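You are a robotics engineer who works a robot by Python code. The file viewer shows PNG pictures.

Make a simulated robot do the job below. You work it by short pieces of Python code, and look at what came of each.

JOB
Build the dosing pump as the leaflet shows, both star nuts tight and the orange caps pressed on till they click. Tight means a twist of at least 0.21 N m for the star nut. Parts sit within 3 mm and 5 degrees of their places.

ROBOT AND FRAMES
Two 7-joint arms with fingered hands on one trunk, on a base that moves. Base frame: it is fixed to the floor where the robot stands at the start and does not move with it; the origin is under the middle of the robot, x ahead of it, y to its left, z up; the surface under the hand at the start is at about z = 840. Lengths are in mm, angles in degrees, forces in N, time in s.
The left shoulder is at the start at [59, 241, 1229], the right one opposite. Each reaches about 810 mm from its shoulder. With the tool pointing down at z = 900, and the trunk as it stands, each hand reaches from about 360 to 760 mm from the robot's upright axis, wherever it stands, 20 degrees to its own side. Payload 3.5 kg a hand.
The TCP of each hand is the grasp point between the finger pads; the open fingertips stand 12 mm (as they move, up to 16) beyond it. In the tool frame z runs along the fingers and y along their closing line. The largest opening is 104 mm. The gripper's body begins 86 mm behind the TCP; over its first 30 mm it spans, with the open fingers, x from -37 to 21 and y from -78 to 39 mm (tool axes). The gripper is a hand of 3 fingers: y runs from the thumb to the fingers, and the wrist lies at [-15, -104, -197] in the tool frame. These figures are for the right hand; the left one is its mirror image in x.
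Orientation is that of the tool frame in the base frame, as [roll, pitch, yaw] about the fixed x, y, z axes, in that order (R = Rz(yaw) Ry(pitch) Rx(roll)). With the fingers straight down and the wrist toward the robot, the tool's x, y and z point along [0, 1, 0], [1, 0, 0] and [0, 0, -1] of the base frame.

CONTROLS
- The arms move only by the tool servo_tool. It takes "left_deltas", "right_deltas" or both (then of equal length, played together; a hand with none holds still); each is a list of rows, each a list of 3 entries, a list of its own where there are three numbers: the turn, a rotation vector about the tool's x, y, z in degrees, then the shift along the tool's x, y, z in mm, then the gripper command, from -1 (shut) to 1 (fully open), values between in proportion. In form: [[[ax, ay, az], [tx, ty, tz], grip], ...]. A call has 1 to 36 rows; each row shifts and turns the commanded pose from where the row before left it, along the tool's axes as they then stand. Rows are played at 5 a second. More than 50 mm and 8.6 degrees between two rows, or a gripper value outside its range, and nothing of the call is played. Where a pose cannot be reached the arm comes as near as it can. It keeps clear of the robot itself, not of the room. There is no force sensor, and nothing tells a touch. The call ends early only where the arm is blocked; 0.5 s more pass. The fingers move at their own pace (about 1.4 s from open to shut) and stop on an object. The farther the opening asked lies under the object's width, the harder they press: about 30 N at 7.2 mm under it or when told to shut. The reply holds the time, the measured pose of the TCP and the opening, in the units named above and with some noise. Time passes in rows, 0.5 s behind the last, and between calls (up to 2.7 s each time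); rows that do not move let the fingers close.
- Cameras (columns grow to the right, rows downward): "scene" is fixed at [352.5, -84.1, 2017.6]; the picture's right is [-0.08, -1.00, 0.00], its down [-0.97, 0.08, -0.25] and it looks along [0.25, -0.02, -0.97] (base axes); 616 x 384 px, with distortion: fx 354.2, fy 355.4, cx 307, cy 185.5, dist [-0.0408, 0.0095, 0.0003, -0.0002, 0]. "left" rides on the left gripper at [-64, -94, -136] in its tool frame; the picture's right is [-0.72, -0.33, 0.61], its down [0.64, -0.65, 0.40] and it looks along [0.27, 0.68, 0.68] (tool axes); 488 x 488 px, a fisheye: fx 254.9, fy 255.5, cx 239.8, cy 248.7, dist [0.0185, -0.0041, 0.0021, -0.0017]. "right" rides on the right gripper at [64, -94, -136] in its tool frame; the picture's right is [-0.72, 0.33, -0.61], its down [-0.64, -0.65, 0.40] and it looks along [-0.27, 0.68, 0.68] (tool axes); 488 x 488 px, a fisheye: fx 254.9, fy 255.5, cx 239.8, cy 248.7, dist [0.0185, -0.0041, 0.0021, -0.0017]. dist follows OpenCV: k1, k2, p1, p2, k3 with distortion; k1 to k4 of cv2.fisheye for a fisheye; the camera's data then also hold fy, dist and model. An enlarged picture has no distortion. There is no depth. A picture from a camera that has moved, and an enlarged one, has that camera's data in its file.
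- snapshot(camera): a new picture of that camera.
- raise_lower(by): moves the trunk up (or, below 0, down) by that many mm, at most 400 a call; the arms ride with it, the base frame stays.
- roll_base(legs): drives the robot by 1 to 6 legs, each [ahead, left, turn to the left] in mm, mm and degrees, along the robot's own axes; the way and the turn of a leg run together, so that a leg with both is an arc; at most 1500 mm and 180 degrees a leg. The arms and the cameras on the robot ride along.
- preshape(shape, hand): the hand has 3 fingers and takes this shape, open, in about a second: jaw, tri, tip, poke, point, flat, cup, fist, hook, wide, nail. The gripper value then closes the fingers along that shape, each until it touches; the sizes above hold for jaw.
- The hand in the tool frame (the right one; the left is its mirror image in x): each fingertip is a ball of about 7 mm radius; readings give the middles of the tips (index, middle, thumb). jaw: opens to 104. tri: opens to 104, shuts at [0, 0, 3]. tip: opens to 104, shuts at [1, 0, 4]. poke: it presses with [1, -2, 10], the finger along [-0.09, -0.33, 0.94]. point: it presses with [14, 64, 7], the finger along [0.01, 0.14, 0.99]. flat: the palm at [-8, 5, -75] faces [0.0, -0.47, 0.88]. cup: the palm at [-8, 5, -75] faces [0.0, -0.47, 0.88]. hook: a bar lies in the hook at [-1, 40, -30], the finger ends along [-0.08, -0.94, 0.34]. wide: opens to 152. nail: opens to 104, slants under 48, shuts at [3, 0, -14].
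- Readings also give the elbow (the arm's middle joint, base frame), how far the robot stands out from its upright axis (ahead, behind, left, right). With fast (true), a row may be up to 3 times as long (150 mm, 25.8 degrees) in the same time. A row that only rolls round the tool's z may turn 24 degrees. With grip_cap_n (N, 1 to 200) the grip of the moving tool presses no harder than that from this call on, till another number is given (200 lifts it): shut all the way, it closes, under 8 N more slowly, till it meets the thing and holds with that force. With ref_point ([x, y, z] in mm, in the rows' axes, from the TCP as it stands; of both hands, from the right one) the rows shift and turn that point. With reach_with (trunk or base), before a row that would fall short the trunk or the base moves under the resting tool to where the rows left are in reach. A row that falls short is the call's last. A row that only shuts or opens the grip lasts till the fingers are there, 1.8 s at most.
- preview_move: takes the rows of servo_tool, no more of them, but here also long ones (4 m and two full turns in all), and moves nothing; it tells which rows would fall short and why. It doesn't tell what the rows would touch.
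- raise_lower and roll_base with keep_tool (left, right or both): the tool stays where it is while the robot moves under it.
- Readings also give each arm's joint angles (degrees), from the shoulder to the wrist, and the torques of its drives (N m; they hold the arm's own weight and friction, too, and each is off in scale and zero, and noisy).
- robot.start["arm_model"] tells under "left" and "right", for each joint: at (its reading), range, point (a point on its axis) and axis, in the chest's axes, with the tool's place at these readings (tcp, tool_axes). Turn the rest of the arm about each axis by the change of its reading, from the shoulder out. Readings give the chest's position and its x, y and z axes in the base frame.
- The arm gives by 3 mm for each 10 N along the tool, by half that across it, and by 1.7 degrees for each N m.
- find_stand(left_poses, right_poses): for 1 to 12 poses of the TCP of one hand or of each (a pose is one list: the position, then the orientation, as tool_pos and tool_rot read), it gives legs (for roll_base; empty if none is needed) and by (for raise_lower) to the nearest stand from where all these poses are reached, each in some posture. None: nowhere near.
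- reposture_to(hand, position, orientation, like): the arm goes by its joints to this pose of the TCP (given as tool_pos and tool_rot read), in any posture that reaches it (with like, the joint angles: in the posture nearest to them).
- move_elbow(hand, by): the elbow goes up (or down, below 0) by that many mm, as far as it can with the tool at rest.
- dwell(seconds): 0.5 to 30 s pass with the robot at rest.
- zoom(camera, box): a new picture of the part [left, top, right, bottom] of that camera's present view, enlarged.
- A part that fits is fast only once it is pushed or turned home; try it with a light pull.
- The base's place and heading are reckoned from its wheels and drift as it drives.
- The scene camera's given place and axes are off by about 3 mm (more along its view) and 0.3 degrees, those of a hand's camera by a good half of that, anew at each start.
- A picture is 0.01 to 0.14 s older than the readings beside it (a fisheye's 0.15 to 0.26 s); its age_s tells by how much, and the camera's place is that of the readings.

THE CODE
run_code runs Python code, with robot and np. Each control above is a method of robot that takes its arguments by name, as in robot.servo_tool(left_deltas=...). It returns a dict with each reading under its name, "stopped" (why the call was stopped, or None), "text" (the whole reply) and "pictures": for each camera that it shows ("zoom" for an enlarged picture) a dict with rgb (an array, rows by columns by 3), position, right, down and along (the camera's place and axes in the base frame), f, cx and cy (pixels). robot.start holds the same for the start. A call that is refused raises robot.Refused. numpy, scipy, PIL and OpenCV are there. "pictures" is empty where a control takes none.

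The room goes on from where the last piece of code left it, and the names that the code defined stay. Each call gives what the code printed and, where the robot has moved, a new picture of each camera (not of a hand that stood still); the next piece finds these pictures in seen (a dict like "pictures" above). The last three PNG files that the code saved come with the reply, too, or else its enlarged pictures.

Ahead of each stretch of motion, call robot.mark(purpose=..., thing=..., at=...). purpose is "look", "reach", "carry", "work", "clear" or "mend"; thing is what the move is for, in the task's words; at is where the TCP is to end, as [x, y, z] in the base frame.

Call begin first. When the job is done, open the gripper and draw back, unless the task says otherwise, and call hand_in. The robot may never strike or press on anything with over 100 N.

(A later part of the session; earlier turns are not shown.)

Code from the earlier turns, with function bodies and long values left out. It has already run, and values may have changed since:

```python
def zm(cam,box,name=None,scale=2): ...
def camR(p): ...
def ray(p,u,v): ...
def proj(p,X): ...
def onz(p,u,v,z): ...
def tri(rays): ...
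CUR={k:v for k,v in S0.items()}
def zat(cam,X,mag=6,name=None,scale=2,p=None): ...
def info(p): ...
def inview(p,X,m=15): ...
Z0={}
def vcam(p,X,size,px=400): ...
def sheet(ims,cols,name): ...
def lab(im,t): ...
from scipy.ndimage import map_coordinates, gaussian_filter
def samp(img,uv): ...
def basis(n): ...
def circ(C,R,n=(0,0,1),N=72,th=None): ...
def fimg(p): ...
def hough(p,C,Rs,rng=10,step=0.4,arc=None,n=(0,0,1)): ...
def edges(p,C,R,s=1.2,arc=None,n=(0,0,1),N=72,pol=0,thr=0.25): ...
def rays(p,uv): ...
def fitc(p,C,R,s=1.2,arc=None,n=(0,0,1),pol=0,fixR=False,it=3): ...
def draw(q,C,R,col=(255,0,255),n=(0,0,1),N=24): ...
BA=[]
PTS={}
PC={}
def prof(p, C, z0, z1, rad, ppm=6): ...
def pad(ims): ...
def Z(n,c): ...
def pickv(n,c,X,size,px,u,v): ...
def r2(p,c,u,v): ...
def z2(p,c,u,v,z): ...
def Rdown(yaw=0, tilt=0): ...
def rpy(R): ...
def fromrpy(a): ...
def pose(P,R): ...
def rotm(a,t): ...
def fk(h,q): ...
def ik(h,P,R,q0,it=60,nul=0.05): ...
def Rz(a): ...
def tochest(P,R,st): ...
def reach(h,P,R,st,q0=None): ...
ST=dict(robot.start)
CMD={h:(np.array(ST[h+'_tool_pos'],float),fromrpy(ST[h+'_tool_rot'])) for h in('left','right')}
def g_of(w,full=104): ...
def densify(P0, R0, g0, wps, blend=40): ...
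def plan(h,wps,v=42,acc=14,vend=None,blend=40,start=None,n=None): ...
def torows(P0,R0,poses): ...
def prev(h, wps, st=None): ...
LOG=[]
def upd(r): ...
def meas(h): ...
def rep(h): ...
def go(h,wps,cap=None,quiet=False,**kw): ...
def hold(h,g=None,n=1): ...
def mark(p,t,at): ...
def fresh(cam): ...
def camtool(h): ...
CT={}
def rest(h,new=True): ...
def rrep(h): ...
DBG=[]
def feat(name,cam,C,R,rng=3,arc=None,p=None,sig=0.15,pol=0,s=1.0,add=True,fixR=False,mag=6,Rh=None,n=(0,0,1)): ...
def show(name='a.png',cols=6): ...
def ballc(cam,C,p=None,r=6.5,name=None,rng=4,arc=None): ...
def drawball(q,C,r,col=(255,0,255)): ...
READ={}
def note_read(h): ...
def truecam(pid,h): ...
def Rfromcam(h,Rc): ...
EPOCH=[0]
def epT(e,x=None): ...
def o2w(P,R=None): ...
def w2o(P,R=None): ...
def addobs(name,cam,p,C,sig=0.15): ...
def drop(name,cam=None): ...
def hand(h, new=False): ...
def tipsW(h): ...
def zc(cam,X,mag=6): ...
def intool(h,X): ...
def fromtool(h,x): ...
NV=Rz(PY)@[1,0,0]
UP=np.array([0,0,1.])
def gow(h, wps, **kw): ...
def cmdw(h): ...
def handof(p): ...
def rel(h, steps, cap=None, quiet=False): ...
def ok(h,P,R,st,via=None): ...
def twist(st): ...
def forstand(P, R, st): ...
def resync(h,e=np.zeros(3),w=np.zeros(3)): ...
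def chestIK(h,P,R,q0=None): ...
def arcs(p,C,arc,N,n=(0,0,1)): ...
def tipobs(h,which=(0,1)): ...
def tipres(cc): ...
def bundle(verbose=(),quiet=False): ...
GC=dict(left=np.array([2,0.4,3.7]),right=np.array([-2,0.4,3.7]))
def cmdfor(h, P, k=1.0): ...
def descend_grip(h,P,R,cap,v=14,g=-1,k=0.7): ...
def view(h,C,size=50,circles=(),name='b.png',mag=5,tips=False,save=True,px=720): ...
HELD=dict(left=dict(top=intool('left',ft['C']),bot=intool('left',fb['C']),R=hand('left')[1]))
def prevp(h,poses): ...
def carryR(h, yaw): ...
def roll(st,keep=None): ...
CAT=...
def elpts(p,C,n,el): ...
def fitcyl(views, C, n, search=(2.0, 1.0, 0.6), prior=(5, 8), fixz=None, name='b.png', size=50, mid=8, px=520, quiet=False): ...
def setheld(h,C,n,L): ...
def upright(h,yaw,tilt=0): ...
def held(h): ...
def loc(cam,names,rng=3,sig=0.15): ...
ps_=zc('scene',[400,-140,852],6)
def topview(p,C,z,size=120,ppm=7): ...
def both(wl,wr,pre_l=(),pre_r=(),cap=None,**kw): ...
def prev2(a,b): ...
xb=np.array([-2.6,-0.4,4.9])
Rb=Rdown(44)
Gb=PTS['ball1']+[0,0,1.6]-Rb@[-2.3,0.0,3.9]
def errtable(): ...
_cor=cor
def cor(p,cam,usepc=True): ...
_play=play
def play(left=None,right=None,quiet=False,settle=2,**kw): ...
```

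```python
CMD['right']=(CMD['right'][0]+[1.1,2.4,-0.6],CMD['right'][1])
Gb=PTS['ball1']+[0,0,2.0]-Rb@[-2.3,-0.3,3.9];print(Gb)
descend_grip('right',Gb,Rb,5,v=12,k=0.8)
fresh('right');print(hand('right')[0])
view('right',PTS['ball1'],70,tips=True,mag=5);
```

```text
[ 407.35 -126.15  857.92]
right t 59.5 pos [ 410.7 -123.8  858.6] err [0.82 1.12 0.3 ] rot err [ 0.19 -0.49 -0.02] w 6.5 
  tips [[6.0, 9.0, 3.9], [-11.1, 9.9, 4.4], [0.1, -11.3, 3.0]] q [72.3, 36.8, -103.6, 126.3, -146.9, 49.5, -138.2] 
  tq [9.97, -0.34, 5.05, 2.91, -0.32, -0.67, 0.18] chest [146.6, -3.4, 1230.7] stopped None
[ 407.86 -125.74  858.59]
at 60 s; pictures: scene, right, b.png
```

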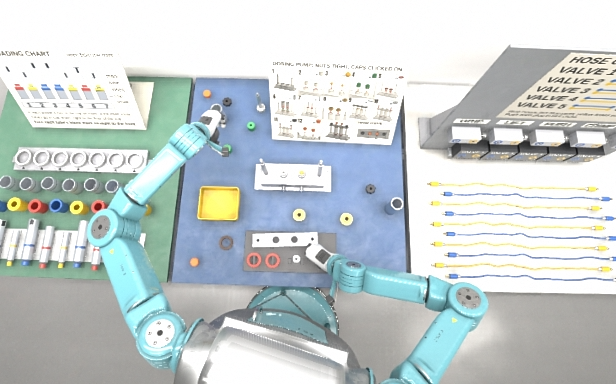

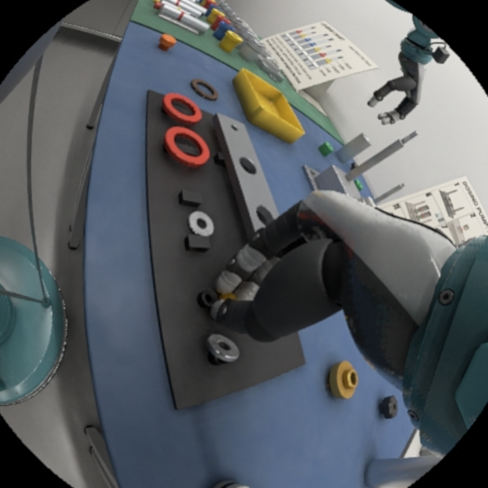

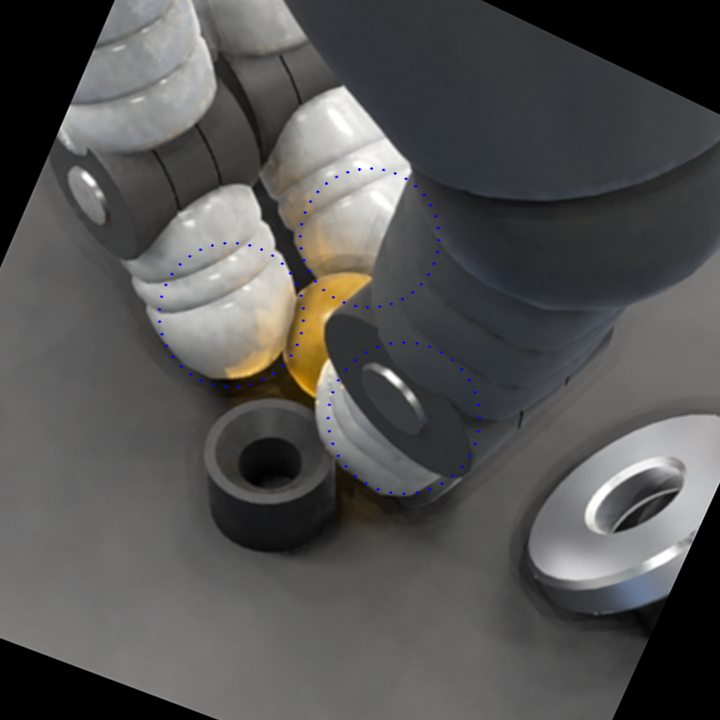

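```python
mark('carry','second yellow ball',PTS['seat1']+[0,0,10])
rel('right',[[0,0,3],[0,0,9],[0,0,17],[0,0,25],[0,0,30]])
fresh('right');p=view('right',fromtool('right',xb),45,mag=6)
f=ballc('right',fromtool('right',xb),p,r=6.4,rng=0,arc=(-175,-70));print(intool('right',f['C']));show()
Rp=Rdown(10);T=PTS['seat1']+[0,0,15]-Rp@xb;P0,R0=cmdw('right')
wps=[(P0+[15,0,55],R0),(T-NV*120+UP*40,Rp),(T+UP*28-NV*5,Rp),(T,Rp)]
ps=plan('right',gow('right',wps),v=36,acc=10,vend=5);print(prevp('right',ps+[(ps[-1][0]-UP*12,ps[-1][1],-1)]))
```

```text
right t 61.0 pos [ 408.5 -125.5  888. ] err [-1.38 -0.57 -0.3 ] rot err [ 0.19 -0.49 -0.02] w 7.2 
  tips [[5.1, 9.6, 2.8], [-11.1, 9.9, 4.4], [0.3, -9.9, 3.2]] q [75.8, 37.8, -102.0, 130.2, -142.9, 52.2, -137.9] 
  tq [9.79, -0.78, 5.12, 2.32, -0.44, -0.51, 0.14] chest [146.6, -3.3, 1230.7] stopped None
ball      right [ 407.31 -128.66  883.56] R 6.54 rms 0.18 n 14/21
[-2.27  0.38  4.54]
every row is in reach
at 61 s; pictures: scene, right, b.png, a.png
```

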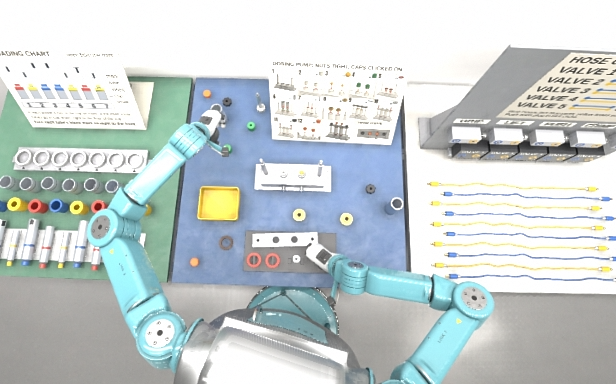

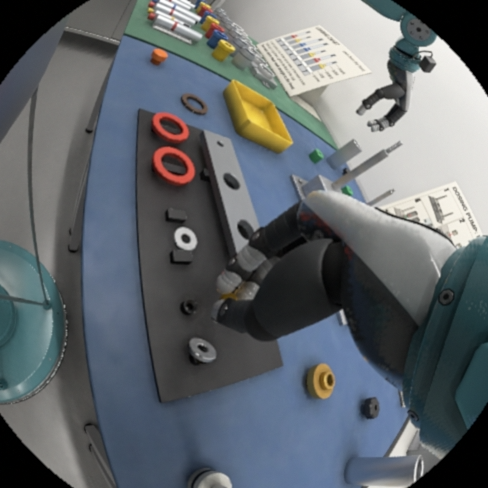

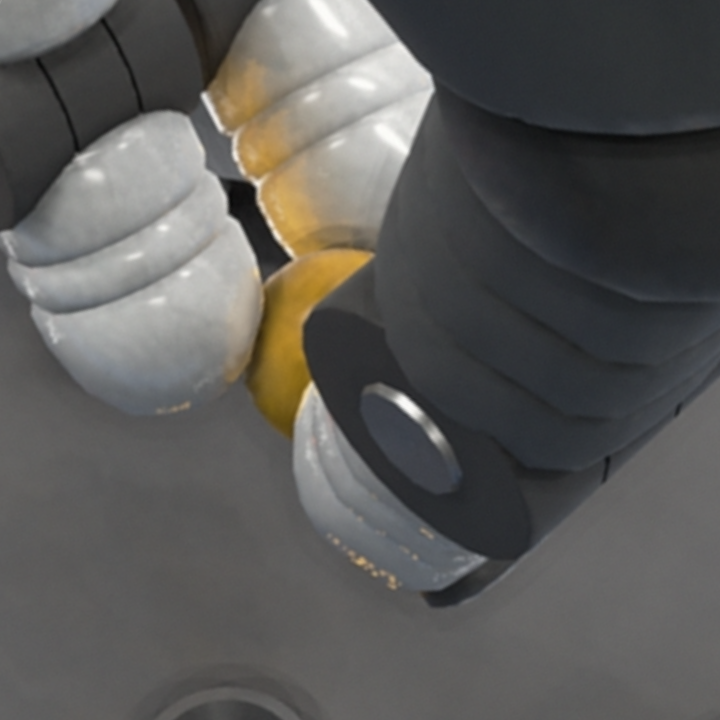

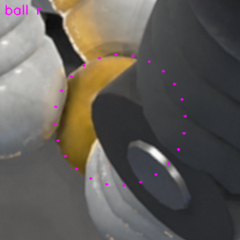

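```python
xb=np.array([-3,1.4,6.3]);T=PTS['seat1']+[0,0,14]-Rp@xb
wps=[(P0+[15,0,55],R0),(T-NV*120+UP*40,Rp),(T+UP*28-NV*5,Rp),(T,Rp)]
go('right',gow('right',wps),v=36,acc=10,vend=5)
fresh('right');loc('right',['glandA','cageA','cageB','nutB'],2)
p=zc('right',PTS['seat1']+[0,0,8],6);feat('seat1','right',PTS['seat1'],9.85,1.5,arc=(-95,20),p=p,fixR=True);bundle([],True)
Cb=fromtool('right',xb);print(Cb,PTS['seat1'])
p=view('right',PTS['seat1']+[0,0,8],45,[(PTS['seat1'],9.85,(255,0,0))],mag=6)
f=ballc('right',Cb,p,r=6.4,rng=0,arc=(-175,-70));show()
```

```text
right t 64.7 pos [686.9 -35.5 932.4] err [1.13 0.68 0.76] rot err [-0.16 -0.32 -0.02] w 4.3 
  tips [[6.3, 8.9, 4.4], [-11.1, 9.9, 4.4], [0.3, -9.9, 3.2]] q [82.8, -10.2, -90.0, 56.9, -128.9, 57.0, -133.0] 
  tq [13.85, -2.17, 4.72, 1.46, -0.56, -0.52, 0.18] chest [146.6, -3.4, 1230.7] stopped None
glandA not in view
cageA     right [878.59  63.95 864.46] R 3.77 rms 0.09 n 72/72
cageB     right [800.52 149.38 864.23] R 3.78 rms 0.08 n 72/72
nutB not in view
seat1     right [684.56 -41.3  911.4 ] R 9.85 rms 0.05 n 21/23
epoch [-2.53 -2.06  0.1  -0.01  0.01 -0.13]
last pose corr [ 0.18 -0.4   0.09 -0.01  0.    0.03]
[685.96 -40.49 926.75] [685.08 -41.16 911.48]
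ball      right [685.43 -40.85 926.49] R 6.68 rms 0.09 n 13/19
at 65 s; pictures: scene, right, b.png, a.png
```

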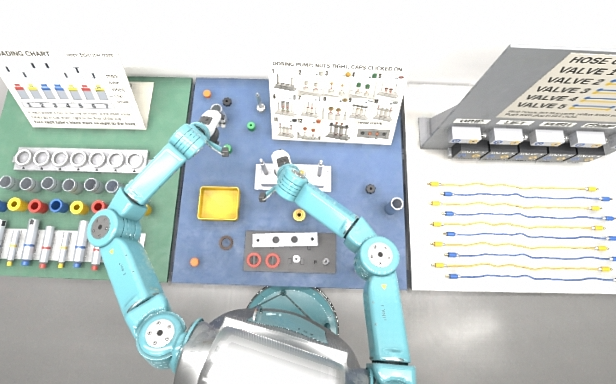

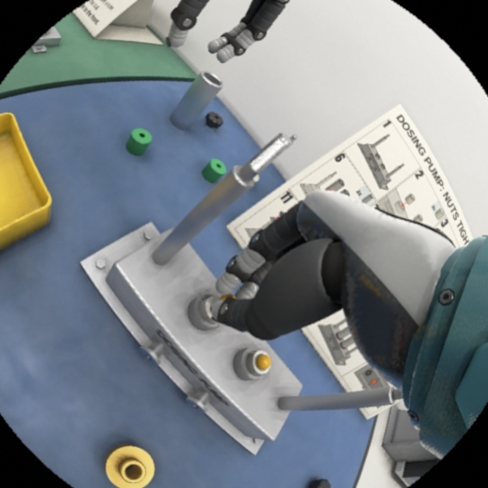

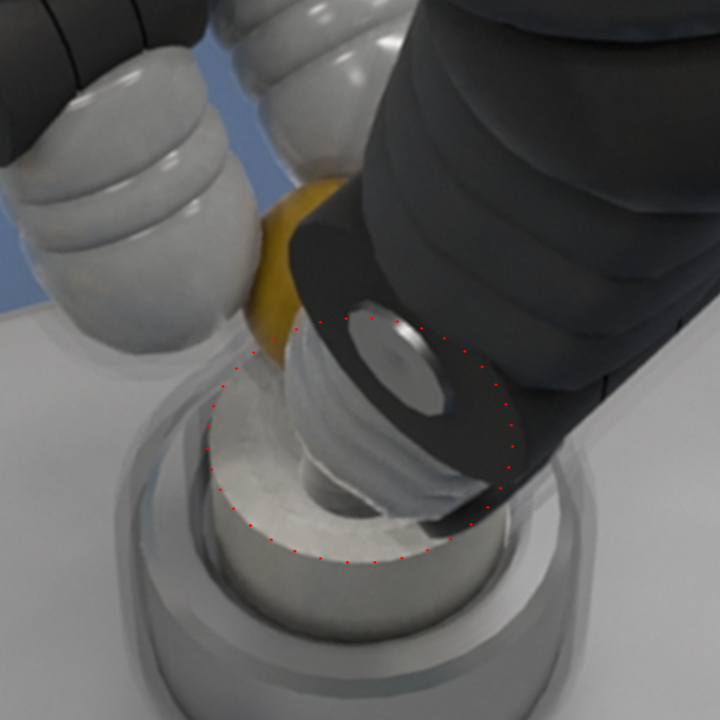

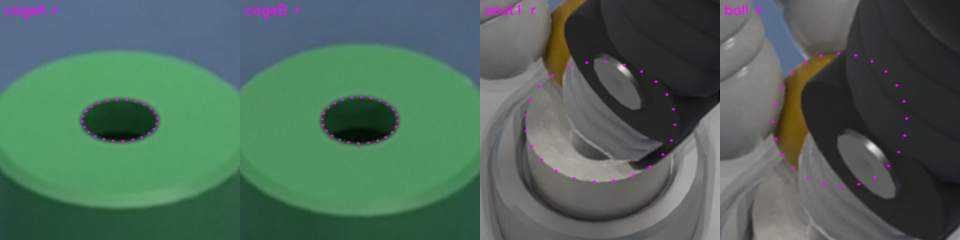

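```python
d=np.array([-0.5,-0.4,0]);g=g_of(17)
rel('right',[d*0.7+[0,0,-3],d+[0,0,-6.5],d+[0,0,-9.2],d+[0,0,-10.6]],quiet=True)
P0,R0=cmdw('right');Rc=Rdown(-8);Gc=PTS['cageB']-[0,0,7]-Rc@GC['left']
a,b=both([(Gc+[0,0,70],Rc,g_of(44)),(Gc+[0,0,36],Rc,g_of(44))],
 [(P0+UP*45,R0,g),(P0-NV*115+UP*70,R0,g_of(30)),([500,-290,1040],Rdown(5),g_of(50))],pre_r=hold('right',g,2),vend=5)
print(prev2(a,b))
mark('reach','green valve cage',Gc)
play(left=a,right=b)
for c in('left','right','scene'):fresh(c)
loc('left',['cageB','cageA','pistAtop'],3);bundle(['cageB'],True)
ims=[view('scene',PTS[s],36,[(PTS[s],9.85)],save=False,mag=6,px=400) for s in('seat1','seat2')]+[view('right',PTS[s],36,[(PTS[s],9.85)],save=False,mag=6,px=400) for s in('seat1','seat2')]
sheet(ims,4,'b.png');show();print(hand('left')[0],cmdw('left')[0])
```

```text
every row is in reach
left 
left t 70.4 pos [802.9 149.8 896.4] err [ 0.   -0.59 -0.49] rot err [ 0.07 -0.1  -0.13] w 43.3 
  tips [[-6.1, 29.0, 5.4], [10.7, 29.2, 3.8], [0.4, -29.6, 3.2]] q [61.2, 50.6, -61.5, 81.7, 43.3, -58.8, 45.6] 
  tq [12.47, 5.14, 6.47, 0.34, -0.16, 0.44, 0.0] chest [146.6, -3.3, 1230.7] stopped None
right t 70.4 pos [ 502.8 -289.3 1040. ] err [-0.24 -1.1   0.18] rot err [-0.27 -0.52  0.17] w 48.7 
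  tips [[6.1, 30.6, 3.1], [-11.6, 30.7, 4.2], [0.1, -33.5, 3.2]] q [90.4, 51.8, -81.3, 124.0, -119.0, 70.3, -129.5] 
  tq [10.57, -0.56, 6.05, 0.12, -0.59, -0.37, 0.14] chest [146.6, -3.3, 1230.7] stopped None
cageB     left  [801.39 149.86 864.21] R 3.93 rms 0.02 n 72/72
cageA     left  [878.98  64.05 864.5 ] R 3.88 rms 0.04 n 72/72
pistAtop  left  [945.79  28.39 954.93] R 2.79 rms 0.17 n 47/72
   dropped
epoch [-2.52 -2.06  0.11 -0.01  0.01 -0.13]
cageB [801.49 149.81 864.21] [1.   0.72 0.98] [0.02 0.06 0.04 0.05 0.09 0.03]
last pose corr [-0.02 -0.11 -0.07  0.   -0.   -0.01]
[801.44 147.08 896.63] [800.82 147.87 896.92]
at 70 s; pictures: scene, right, left, b.png, a.png
```

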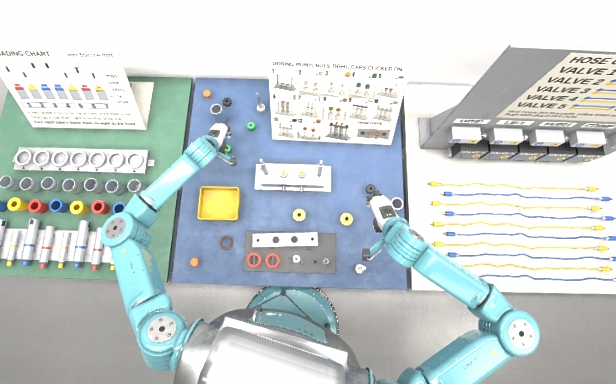

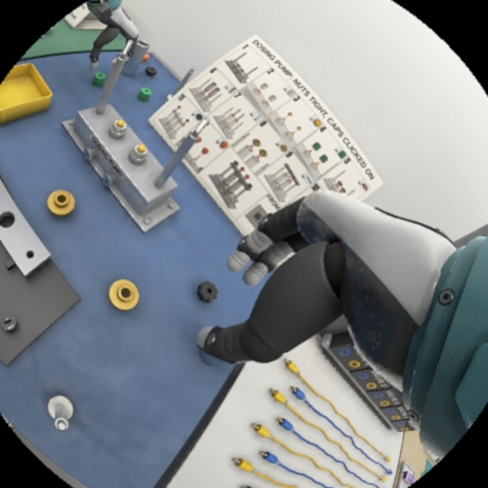

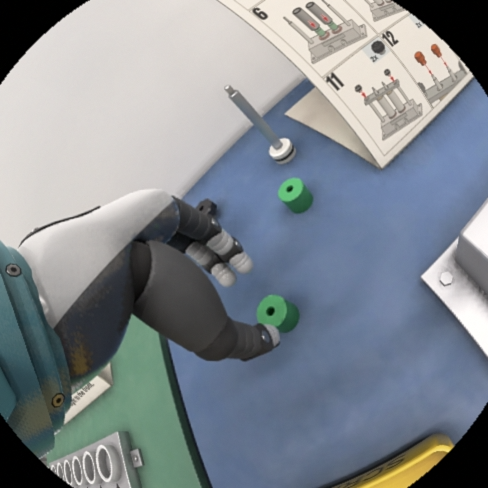

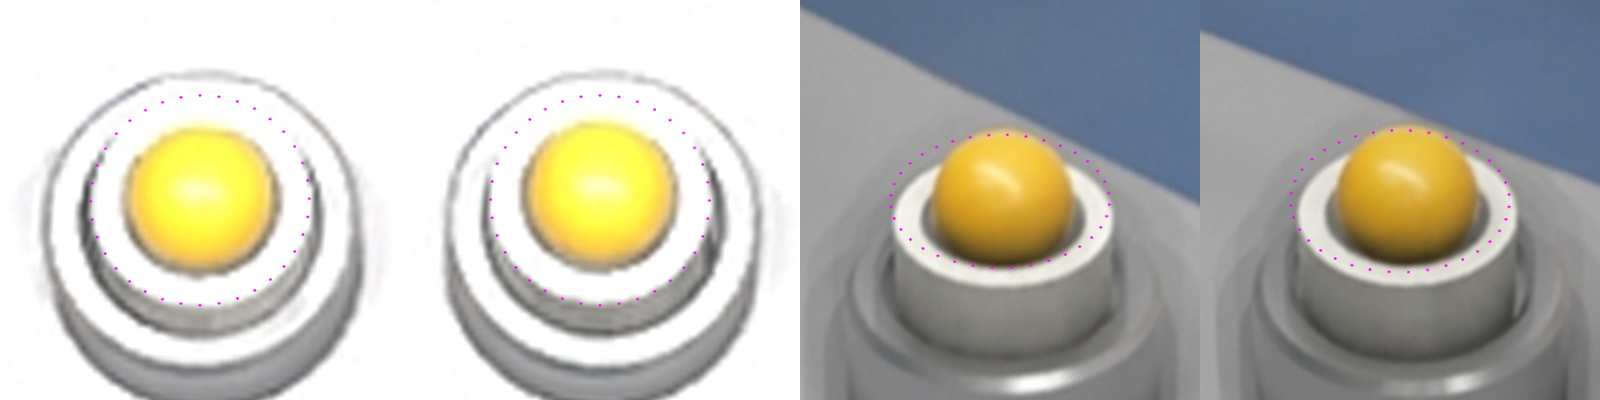

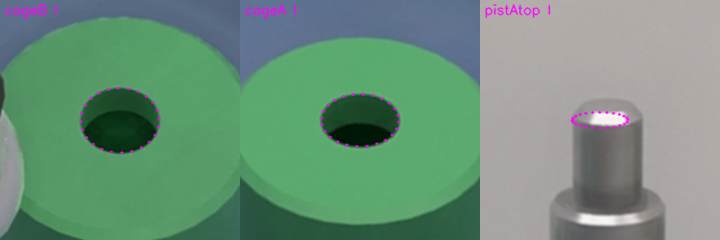

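```python
loc('right',['glandA','glandB','nutB','bridgeR'],4);bundle([],True);DBG.clear()
Gc=PTS['cageB']-[0,0,8]-Rc@GC['left'];ZT=PTS['cageB'][2]
descend_grip('left',Gc,Rc,8)
fresh('left');fresh('right');loc('left',['cageA'],2);bundle([],True)
p=zc('left',PTS['cageB']-[0,0,10],5)
Cs,ns=fitcyl([(p,[('c',0,3.9,(0,355)),('c',24,13.7,(20,85)),('s',3,21,13.8,1)],0.01)],PTS['cageB'],UP,fixz=(ZT,0.2),size=55,mid=10,px=700)
setheld('left',Cs,ns,24);print(HELD['left']);DBG.clear()
```

```text
glandA    right [548.87 -83.7  864.57] R 7.02 rms 0.07 n 72/72
glandB    right [ 523.39 -238.12  856.52] R 20.04 rms 0.04 n 40/40
nutB      right [ 619.2  -330.09  861.71] R 4.15 rms 0.06 n 72/72
bridgeR   right [ 466.24 -119.99  865.62] R 5.17 rms 0.13 n 66/72
epoch [-2.44 -1.96  0.13 -0.01  0.01 -0.13]
bad [('bridgeR', 'right', 4.68)]
last pose corr [-0.18 -1.18  0.04 -0.   -0.01  0.07]
left t 73.4 pos [804.1 151.5 861.1] err [1.69 0.56 0.98] rot err [ 0.08 -0.1  -0.13] w 17.8 
  tips [[-6.1, 14.0, 5.0], [10.6, 15.2, 3.6], [-0.1, -20.7, 2.8]] q [57.9, 48.7, -62.0, 77.6, 40.8, -54.0, 46.0] 
  tq [12.72, 5.42, 6.02, 0.66, -0.1, 0.25, 0.01] chest [146.6, -3.3, 1230.7] stopped None
cageA     left  [881.95  64.11 864.54] R 3.91 rms 0.04 n 72/72
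epoch [-2.48 -1.99  0.08 -0.01  0.01 -0.13]
bad [('bridgeR', 'right', 4.68)]
last pose corr [ 1.12  0.55  0.05 -0.01  0.01  0.01]
C [799.53 150.74 864.36] tilt(x,y) deg [ 0.51 -1.24] sd [0.16 0.09 0.19 0.49 0.24] shifts [-0. -0.] inl 111/111
{'top': array([ 1.63, -2.05, -4.89]), 'bot': array([ 2.12, -2.43, 19.11]), 'n': array([-0.02,  0.02, -1.  ]), 'L': 24}
at 73 s; pictures: scene, left, b.png
```

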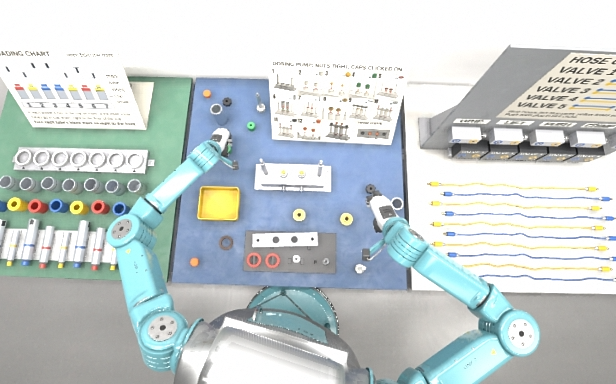

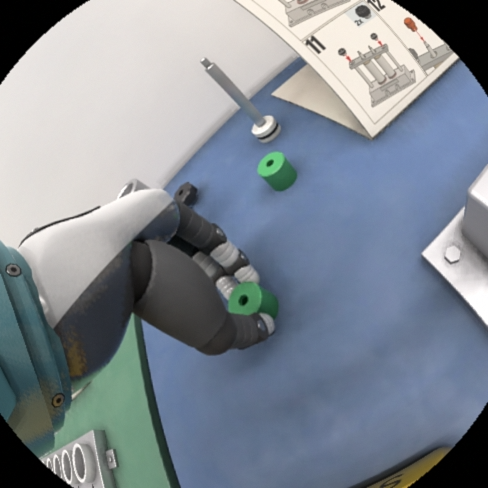

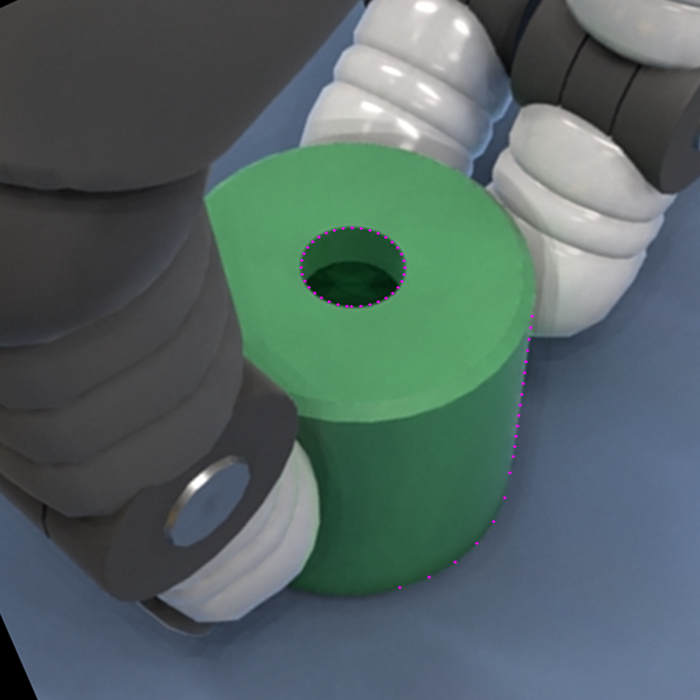

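```python
drop('bridgeR','right')
for b in BA:
    if b['name'] in('bridgeR','bridgeL'):b['name']+='0'
PTS['bridgeR0']=PTS['bridgeR'].copy();PTS['bridgeL0']=PTS['bridgeL'].copy();PTS['bridgeR']=PTS['bridgeR']+[4.6,-0.5,0]
P0,R0=cmdw('left');Rp=Rdown(-12);T=PTS['seat2']+[0,0,11]-Rp@HELD['left']['bot']
wps=[(P0+[0,0,70],R0),([750,60,1075],Rp),([T[0]+5,T[1]+8,1085],Rp),(T+UP*50,Rp),(T,Rp)]
ps=plan('left',gow('left',wps),vend=5);print(prevp('left',ps))
mark('carry','green valve cage',T-UP*19)
play(left=ps)
for c in('left','right'):fresh(c)
loc('right',['glandA','glandB','nutB'],3);loc('left',['glandA','glandB','nutB'],3)
for h in('left','right'):feat('seat2',h,PTS['seat2'],9.85,2,arc=(-60,80) if h=='left' else (-90,90),fixR=True)
bundle(['seat2'],True);show()
C,n=held('left');pL=zc('left',C-[0,0,14],5);pR=zc('right',C-[0,0,14],6)
Cs,ns=fitcyl([(pL,[('c',0,3.9,(0,355)),('c',24,13.7,(20,85)),('s',3,21,13.8,1)],0.01),(pR,[('c',0,3.9,(0,355)),('c',24,13.7,(-20,85)),('s',14,21,13.8,1)],0.3)],C,n,size=70,mid=18,px=700)
print('bottom',Cs-24*ns,PTS['seat2'],PTS['sock2'])
```

```text
every row is in reach
left t 77.7 pos [ 683.6 -102.   942.1] err [ 0.32 -1.49  0.57] rot err [0.11 0.09 0.07] w 17.2 
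  tips [[-7.1, 12.7, 3.8], [10.8, 14.4, 3.6], [-0.1, -20.7, 2.8]] q [70.9, 21.8, -72.0, 90.8, 31.7, -85.3, 70.7] 
  tq [14.27, 1.29, 6.22, 1.0, -0.4, 0.1, 0.02] chest [146.5, -3.3, 1231.0] stopped None
glandA    right [549.29 -82.77 864.57] R 7.05 rms 0.06 n 72/72
glandB    right [ 523.7  -237.37  856.52] R 20.03 rms 0.05 n 40/40
nutB      right [ 619.65 -329.6   861.68] R 4.16 rms 0.05 n 72/72
glandA    left  [550.67 -82.63 864.57] R 7.05 rms 0.10 n 72/72
glandB not in view
nutB not in view
seat2     left  [ 680.66 -101.11  911.49] R 9.85 rms 0.12 n 18/23
seat2     right [680.45 -99.36 911.49] R 9.85 rms 0.22 n 19/31
epoch [-2.44 -1.92  0.02 -0.01  0.01 -0.14]
seat2 [ 678.99 -100.19  911.4 ] [0.84 0.6  0.91] [0.01 0.04 0.08 0.01 0.13 1.63]
bad [('seat2', 'right', 1.63)]
last pose corr [-0.14 -0.71  0.57 -0.02 -0.01  0.05]
C [ 678.18 -100.82  945.93] tilt(x,y) deg [ 0.89 -1.75] sd [0.37 0.16 0.47 0.38 0.23] shifts [ 0.    0.    0.09 -0.39] inl 213/213
bottom [ 677.8  -100.09  921.94] [ 678.99 -100.19  911.4 ] [ 679.17 -100.53  903.52]
at 78 s; pictures: scene, left, a.png, b.png
```

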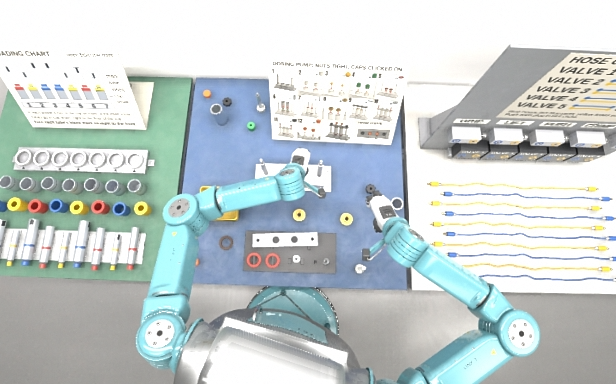

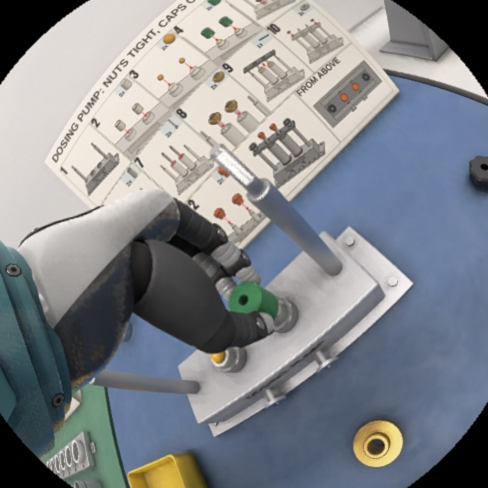

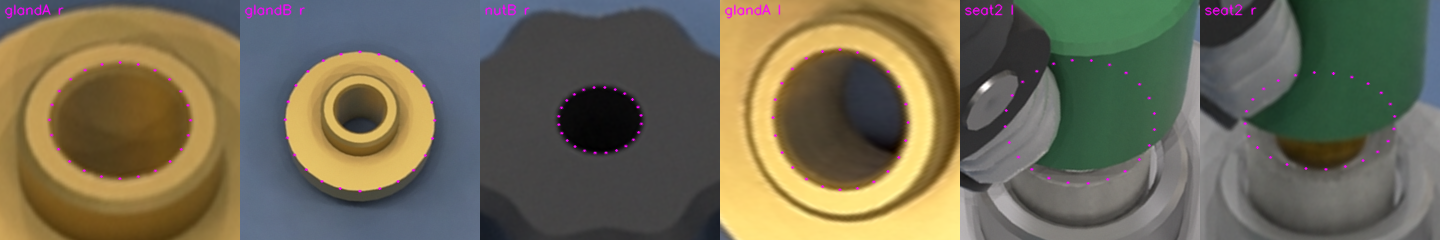

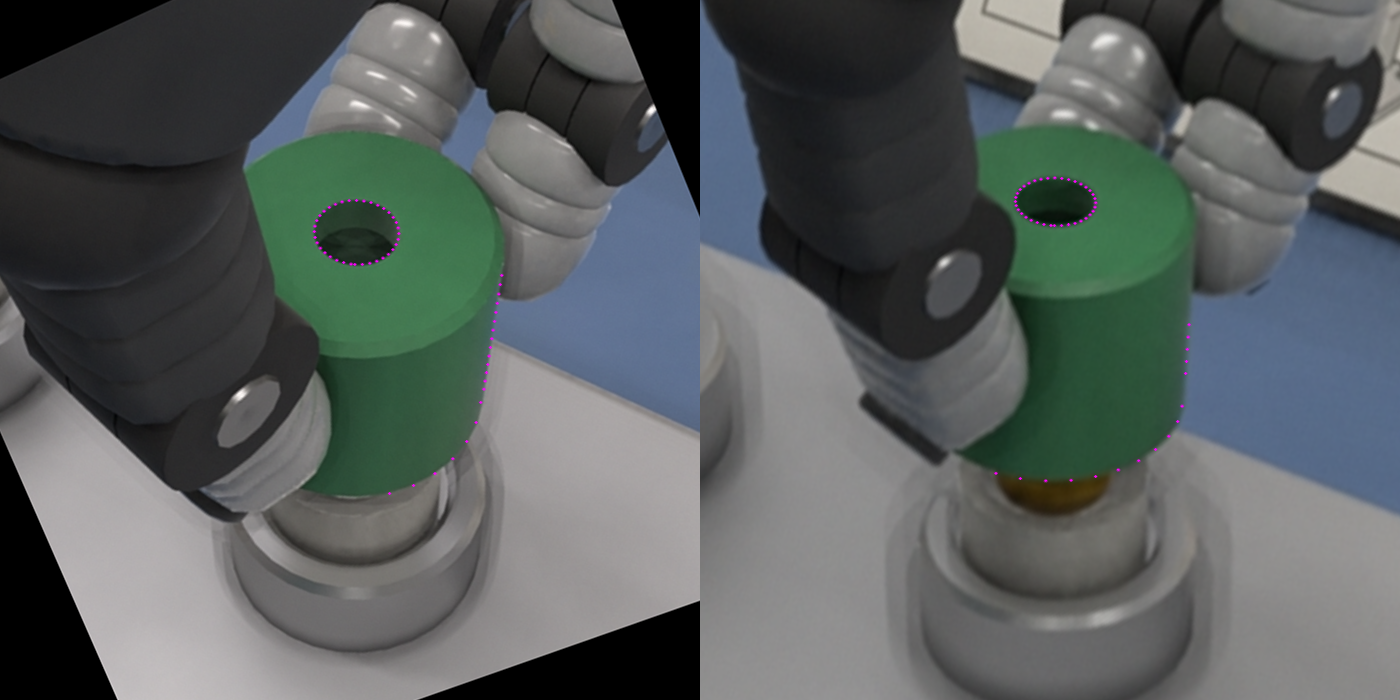

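```python
drop('seat2','right');drop('seat2','left')
def silh(p,C,R,z0,z1):
    # left and right silhouette offsets of an upright cylinder
    C=np.array(C,float);d=p['position']-C;d[2]=0;d/=np.linalg.norm(d);s=np.cross(UP,d);out=[]
    for side in(-1,1):
        rr=np.linspace(R-1.5,R+1.5,61);zs=np.linspace(z0,z1,12)
        X=np.array([C[0],C[1],0])+side*rr[None,:,None]*s+zs[:,None,None]*UP
        V=samp(fimg(p),proj(p,X.reshape(-1,3)).reshape(12,61,2)).mean(0);g=np.linalg.norm(np.gradient(V,axis=0),axis=1);out.append(rr[np.argmax(gaussian_filter(g,1.5))])
    return out
for n in('cageA',):
    print(silh(zc('right',PTS[n]-[0,0,10]),PTS[n],13.6,846,858),silh(cor(Z0[n,'scene'],'scene'),PTS[n],13.6,848,858))
print('socket',silh(pL,PTS['sock2'],14.3,894,900),silh(pR,PTS['sock2'],14.3,894,900),'seat',silh(pR,PTS['seat2'],10,905,910))
for h,p in(('left',pL),('right',pR)):f=feat('sb2',h,PTS['sock2']-[0,0,12],14.3,0,arc=(-75,75),p=p,add=False)
show()
```

```text
[np.float64(13.5), np.float64(12.1)] [np.float64(12.2), np.float64(13.7)]
socket [np.float64(12.950000000000001), np.float64(14.4)] [np.float64(15.8), np.float64(12.850000000000001)] seat [np.float64(11.0), np.float64(11.5)]
sb2       left  [ 677.95 -100.93  891.52] R 14.34 rms 0.03 n 30/30
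sb2       right [ 679.87 -100.    891.52] R 15.25 rms 0.21 n 16/28
at 78 s; pictures: a.png
```

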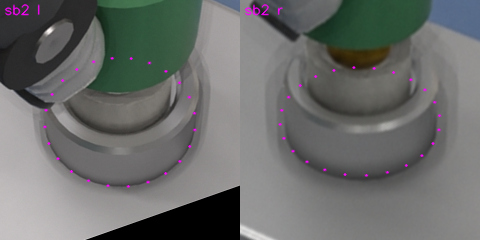

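```python
bundle([],True)
def register(p,C,els,search=(1.5,0.8,0.5),name=None):
    # shift the camera across its view so that the known upright part lands where it is seen
    C=np.array(C,float);C2,_=fitcyl([(p,els,0.01)],C,UP,search=search,prior=(5,0.01),name=name,quiet=True)
    v=C-p['position'];v/=np.linalg.norm(v);d=C2-C;d-=v*(d@v);q=dict(p);q['position']=p['position']-d;print('  reg',p.get('cam'),d);return q
SB=lambda s:PTS[s]-[0,0,12]
C,n=held('left');pL=zc('left',C-[0,0,20],5);pR=zc('right',C-[0,0,20],6)
pL=register(pL,SB('sock2'),[('c',0,14.35,(-70,70))]);pR=register(pR,SB('sock2'),[('c',0,14.35,(-65,65))],name='a.png')
for R in(13.8,13.5):
  Cs,ns=fitcyl([(pL,[('c',0,3.9,(0,355)),('c',0.6,R,(100,190)),('c',23.5,R,(10,80)),('s',3,21,R,1)],0.01),(pR,[('c',0,3.9,(0,355)),('c',0.6,R,(100,190)),('c',23.5,R,(-40,80)),('s',12,21,R,1)],0.1)],C,n,size=70,mid=18,px=700)
  print('bottom',Cs-24*ns,PTS['seat2'],PTS['sock2'])
```

```text
epoch [-2.43 -1.94  0.08 -0.01  0.02 -0.14]
last pose corr [-0.18  0.42 -0.33 -0.01  0.    0.  ]
  reg left [ 0.2  -0.74 -0.08]
  reg right [-0.57 -0.3  -0.7 ]
C [ 678.46 -100.73  947.55] tilt(x,y) deg [ 1.79 -1.58] sd [0.23 0.1  0.28 0.27 0.19] shifts [ 0.   -0.   -0.17 -0.04] inl 252/256
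bottom [ 677.71 -100.07  923.58] [ 678.84 -100.12  911.42] [ 679.06 -100.47  903.57]
C [ 677.94 -101.    948.22] tilt(x,y) deg [ 1.27 -0.89] sd [0.23 0.1  0.28 0.27 0.2 ] shifts [-0.   -0.   -0.25  0.13] inl 246/256
bottom [ 677.41 -100.63  924.23] [ 678.84 -100.12  911.42] [ 679.06 -100.47  903.57]
at 78 s; pictures: a.png, b.png
```

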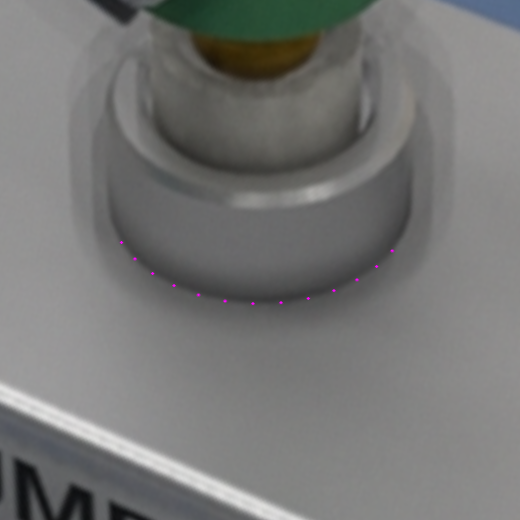

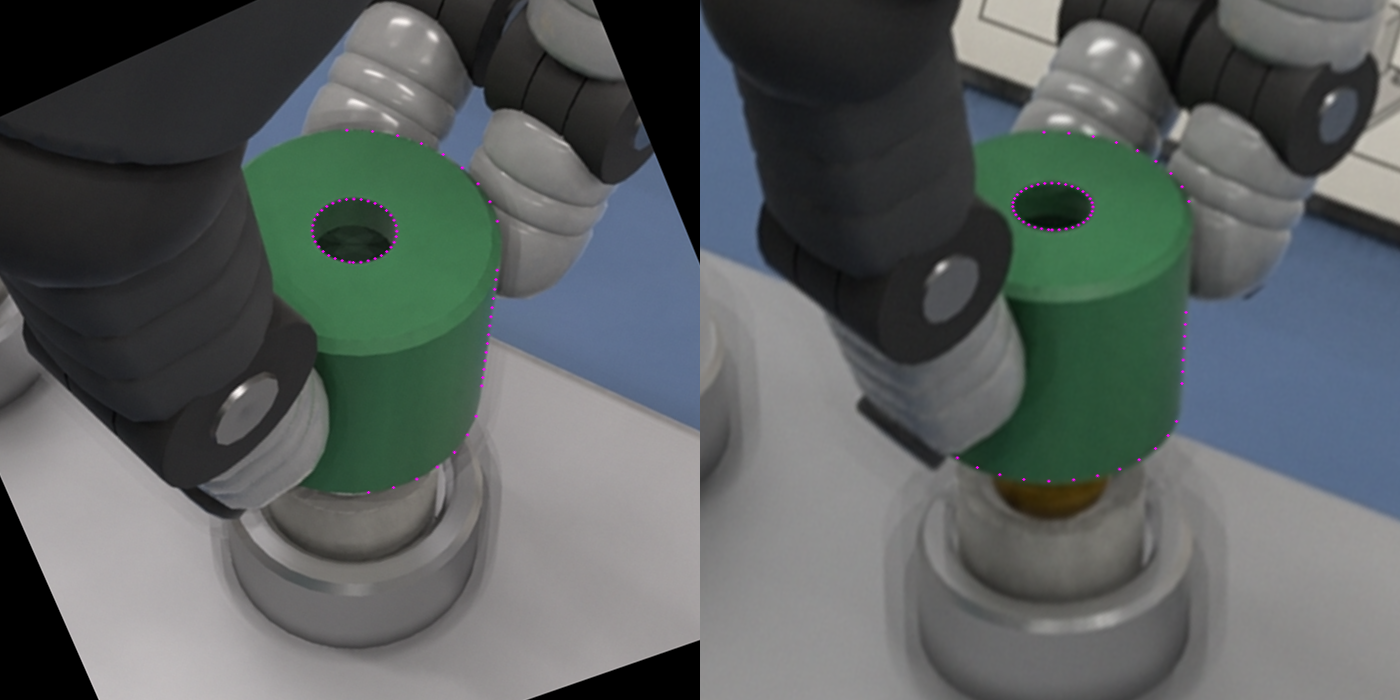

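```python
Cs,ns=np.array([678.3,-100.85,947.3]),np.array([0.02,-0.02,1.]);ns/=np.linalg.norm(ns)
pL0=zc('left',Cs,6);f0=feat('top','left',Cs,3.9,2,p=pL0,add=False);x0=intool('left',f0['C']);print(x0)
d=np.array([1.2,0.1,0])
rel('left',[d*0.8+[0,0,-3],d+[0,0,-6.5],d+[0,0,-9.5],d+[0,0,-12],d+[0,0,-14.5],d+[0,0,-17],d+[0,0,-19],d+[0,0,-20]])
for c in('left','right'):fresh(c)
f=feat('top','left',fromtool('left',x0),3.9,2,add=False);print(intool('left',f['C']));DBG.clear()
sheet([view(h,PTS['sock2']+[0,0,8],60,[(PTS['sock2']+[0,0,24],3.9),(PTS['sock2']-[0,0,12],14.3,(255,0,0))],save=False,mag=5 if h=='left' else 6) for h in('left','right')],2,'b.png')
```

```text
top       left  [ 678.81 -101.43  947.3 ] R 3.95 rms 0.05 n 70/72
[ 1.35 -2.26 -5.29]
left t 79.8 pos [ 684.7 -100.9  923.2] err [ 0.21 -0.5   1.67] rot err [0.11 0.09 0.07] w 17.2 
  tips [[-7.1, 12.7, 3.8], [10.8, 14.4, 3.6], [-0.1, -20.7, 2.8]] q [69.2, 21.5, -72.7, 89.1, 30.1, -83.1, 70.8] 
  tq [13.93, 1.26, 6.06, 1.08, -0.31, 0.13, 0.02] chest [146.5, -3.3, 1231.0] stopped None
top       left  [ 680.27 -100.63  928.63] R 3.97 rms 0.08 n 70/72
[ 1.45 -2.29 -5.29]
at 80 s; pictures: scene, left, b.png
```

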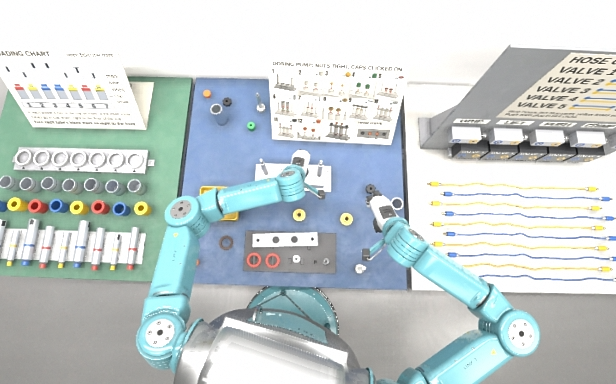

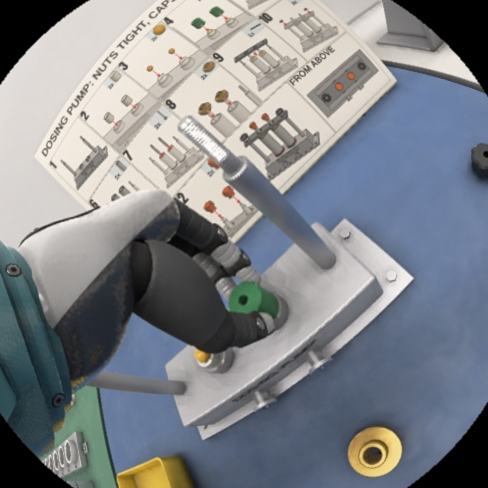

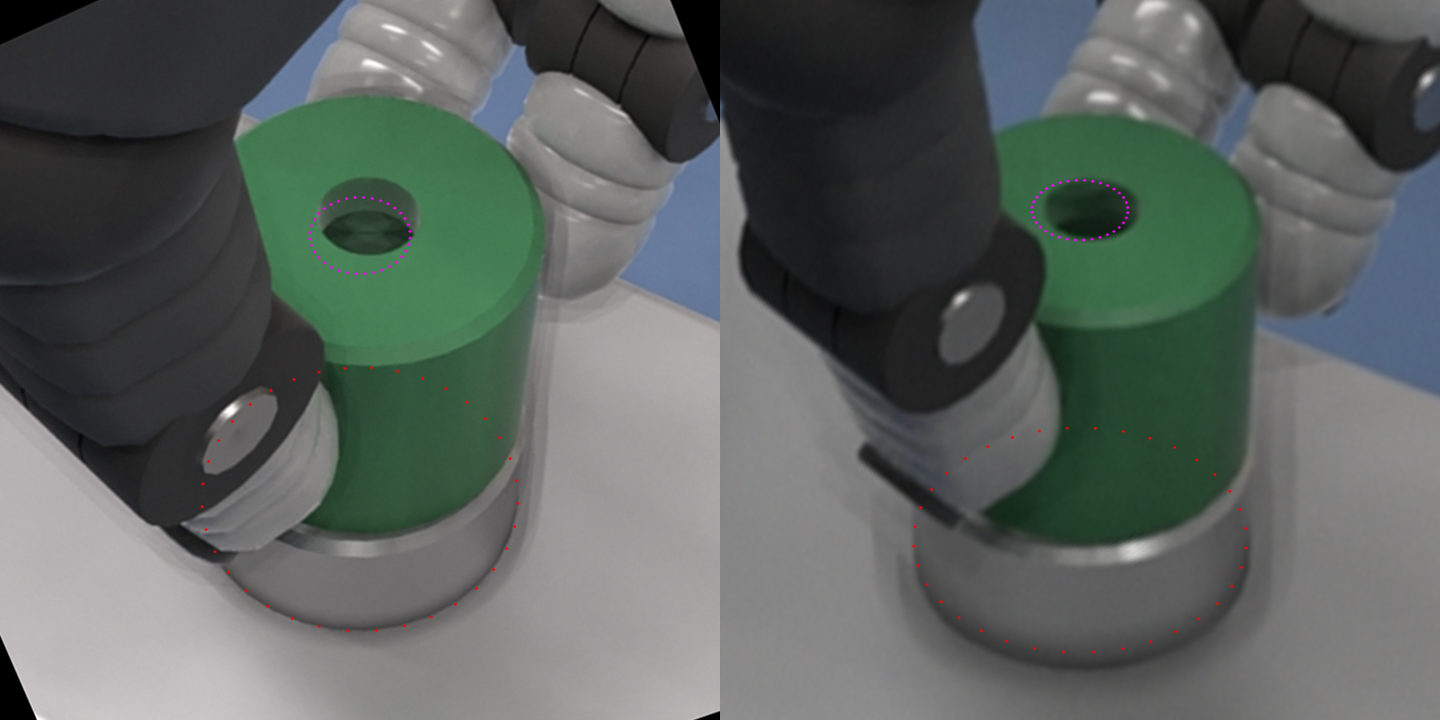

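```python
g=g_of(42);P0,R0=cmdw('left');P0=P0-UP*1.0
Rc=Rdown(-4);Gc=PTS['cageA']-[0,0,8]-Rc@GC['left']
pre=[w2o(P0,R0)+(-1,),w2o(P0,R0)+(g,),w2o(P0,R0)+(g,)]
wps=[(P0+UP*60,R0),(P0+[8,8,160],R0),([800,25,1065],Rc),(Gc+[-6,0,90],Rc,g_of(44)),(Gc+UP*34,Rc,g_of(44))]
ps=pre+plan('left',gow('left',wps),start=pre[-1],vend=5);print(prevp('left',ps+[w2o(Gc,Rc)+(0,)]),chestIK('left',Gc,Rc))
mark('reach','second green valve cage',Gc)
play(left=ps)
for c in('left','right','scene'):fresh(c)
PTS['cage2']=PTS['sock2']+[0,0,24];CAT['cage2']=CAT['cage1']=(3.85,None)
loc('scene',['cage2']);loc('right',['cage2','glandA','nutB']);loc('left',['cageA'],3);bundle(['cageA','cage2'],True);show()
print(hand('left')[0],cmdw('left')[0])
```

```text
every row is in reach (array([ 72.68,  19.67, -66.39,  31.75,  44.66, -46.72,  35.63]), np.float64(1.8355697728445447e-13), np.float64(29.752853162520275))
left t 85.5 pos [883.5  65.2 894.3] err [2.42 0.51 0.03] rot err [ 0.19 -0.1  -0.04] w 41.4 
  tips [[-6.9, 28.6, 5.6], [11.2, 29.1, 4.2], [-0.4, -29.6, 2.8]] q [73.6, 23.0, -62.8, 39.8, 42.0, -53.4, 36.7] 
  tq [16.65, 2.95, 4.0, 1.29, -0.09, 0.29, 0.05] chest [146.7, -3.4, 1230.4] stopped None
cage2     scene [ 680.24 -100.49  927.57] R 3.83 rms 0.11 n 72/72
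cage2     right [ 679.3  -101.05  927.57] R 3.78 rms 0.08 n 72/72
glandA    right [549.55 -82.76 864.47] R 7.04 rms 0.06 n 72/72
nutB      right [ 619.82 -329.66  861.59] R 4.16 rms 0.05 n 72/72
cageA     left  [880.09  65.19 864.56] R 3.92 rms 0.02 n 72/72
epoch [-2.36 -1.93  0.06 -0.    0.02 -0.15]
cage2 [ 680.22 -100.38  927.37] [0.85 0.61 0.97] [0.05 0.05]
cageA [879.43  64.12 864.69] [0.96 0.7  0.95] [0.06 0.02 0.07 0.04 0.03 0.02]
last pose corr [ 0.89 -0.18 -0.06  0.    0.01 -0.  ]
[880.85  61.89 893.61] [879.01  62.05 894.23]
at 86 s; pictures: scene, left, a.png
```

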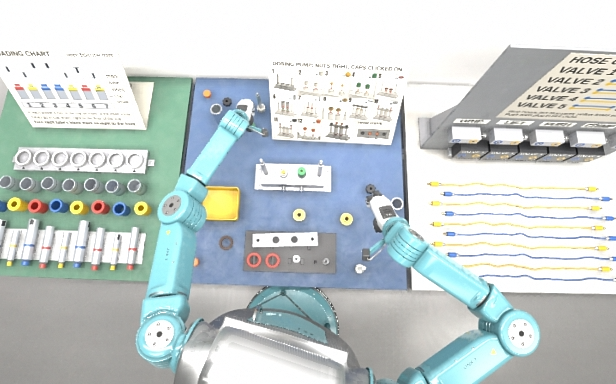

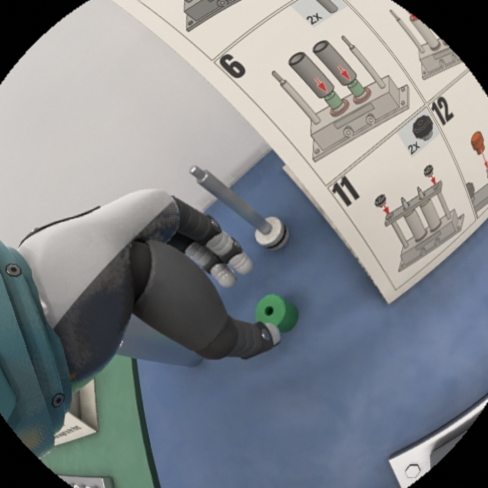

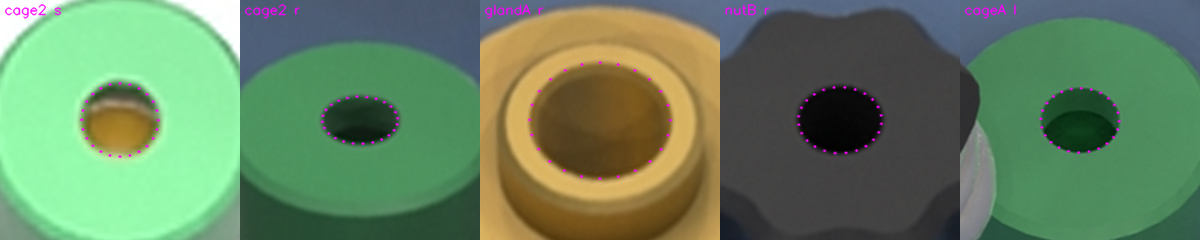

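```python
Gc=PTS['cageA']-[0,0,8]-Rc@[1.8,-1.2,3.7];ZT=PTS['cageA'][2]
pc0=zc('left',PTS['cageA']-[0,0,10],5);print(silh(pc0,PTS['cageA'],13.6,858,862),silh(pc0,PTS['cageA'],13.6,843,850))
descend_grip('left',Gc,Rc,8)
fresh('left');print(hand('left')[0])
p=zc('left',PTS['cageA']-[0,0,10],5)
CAGE=[('c',0,3.9,(0,355)),('c',0.6,13.7,(100,190)),('c',23.5,13.7,(10,80)),('s',3,21,13.7,1)]
Cs,ns=fitcyl([(p,CAGE,0.01)],PTS['cageA'],UP,fixz=(ZT,0.4),size=55,mid=10,px=700)
setheld('left',Cs,ns,24);print(HELD['left']);DBG.clear()
```

```text
[np.float64(14.7), np.float64(13.75)] [np.float64(14.65), np.float64(13.8)]
left t 88.6 pos [880.5  65.2 858.9] err [-0.8   0.2  -1.96] rot err [ 0.19 -0.1  -0.05] w 17.5 
  tips [[-7.2, 13.7, 4.7], [11.8, 16.3, 4.8], [0.9, -20.8, 2.8]] q [71.6, 19.6, -62.4, 32.3, 41.7, -47.6, 34.7] 
  tq [16.41, 2.25, 3.47, 1.11, -0.03, 0.33, 0.03] chest [146.7, -3.3, 1230.4] stopped None
[878.48  62.67 859.21]
C [877.17  64.9  864.6 ] tilt(x,y) deg [-2.82  2.79] sd [0.26 0.16 0.34 0.48 0.33] shifts [0. 0.] inl 95/128
{'top': array([ 2.14, -1.44, -5.39]), 'bot': array([ 1.02, -0.28, 18.55]), 'n': array([ 0.05, -0.05, -1.  ]), 'L': 24}
at 89 s; pictures: scene, left, b.png
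```

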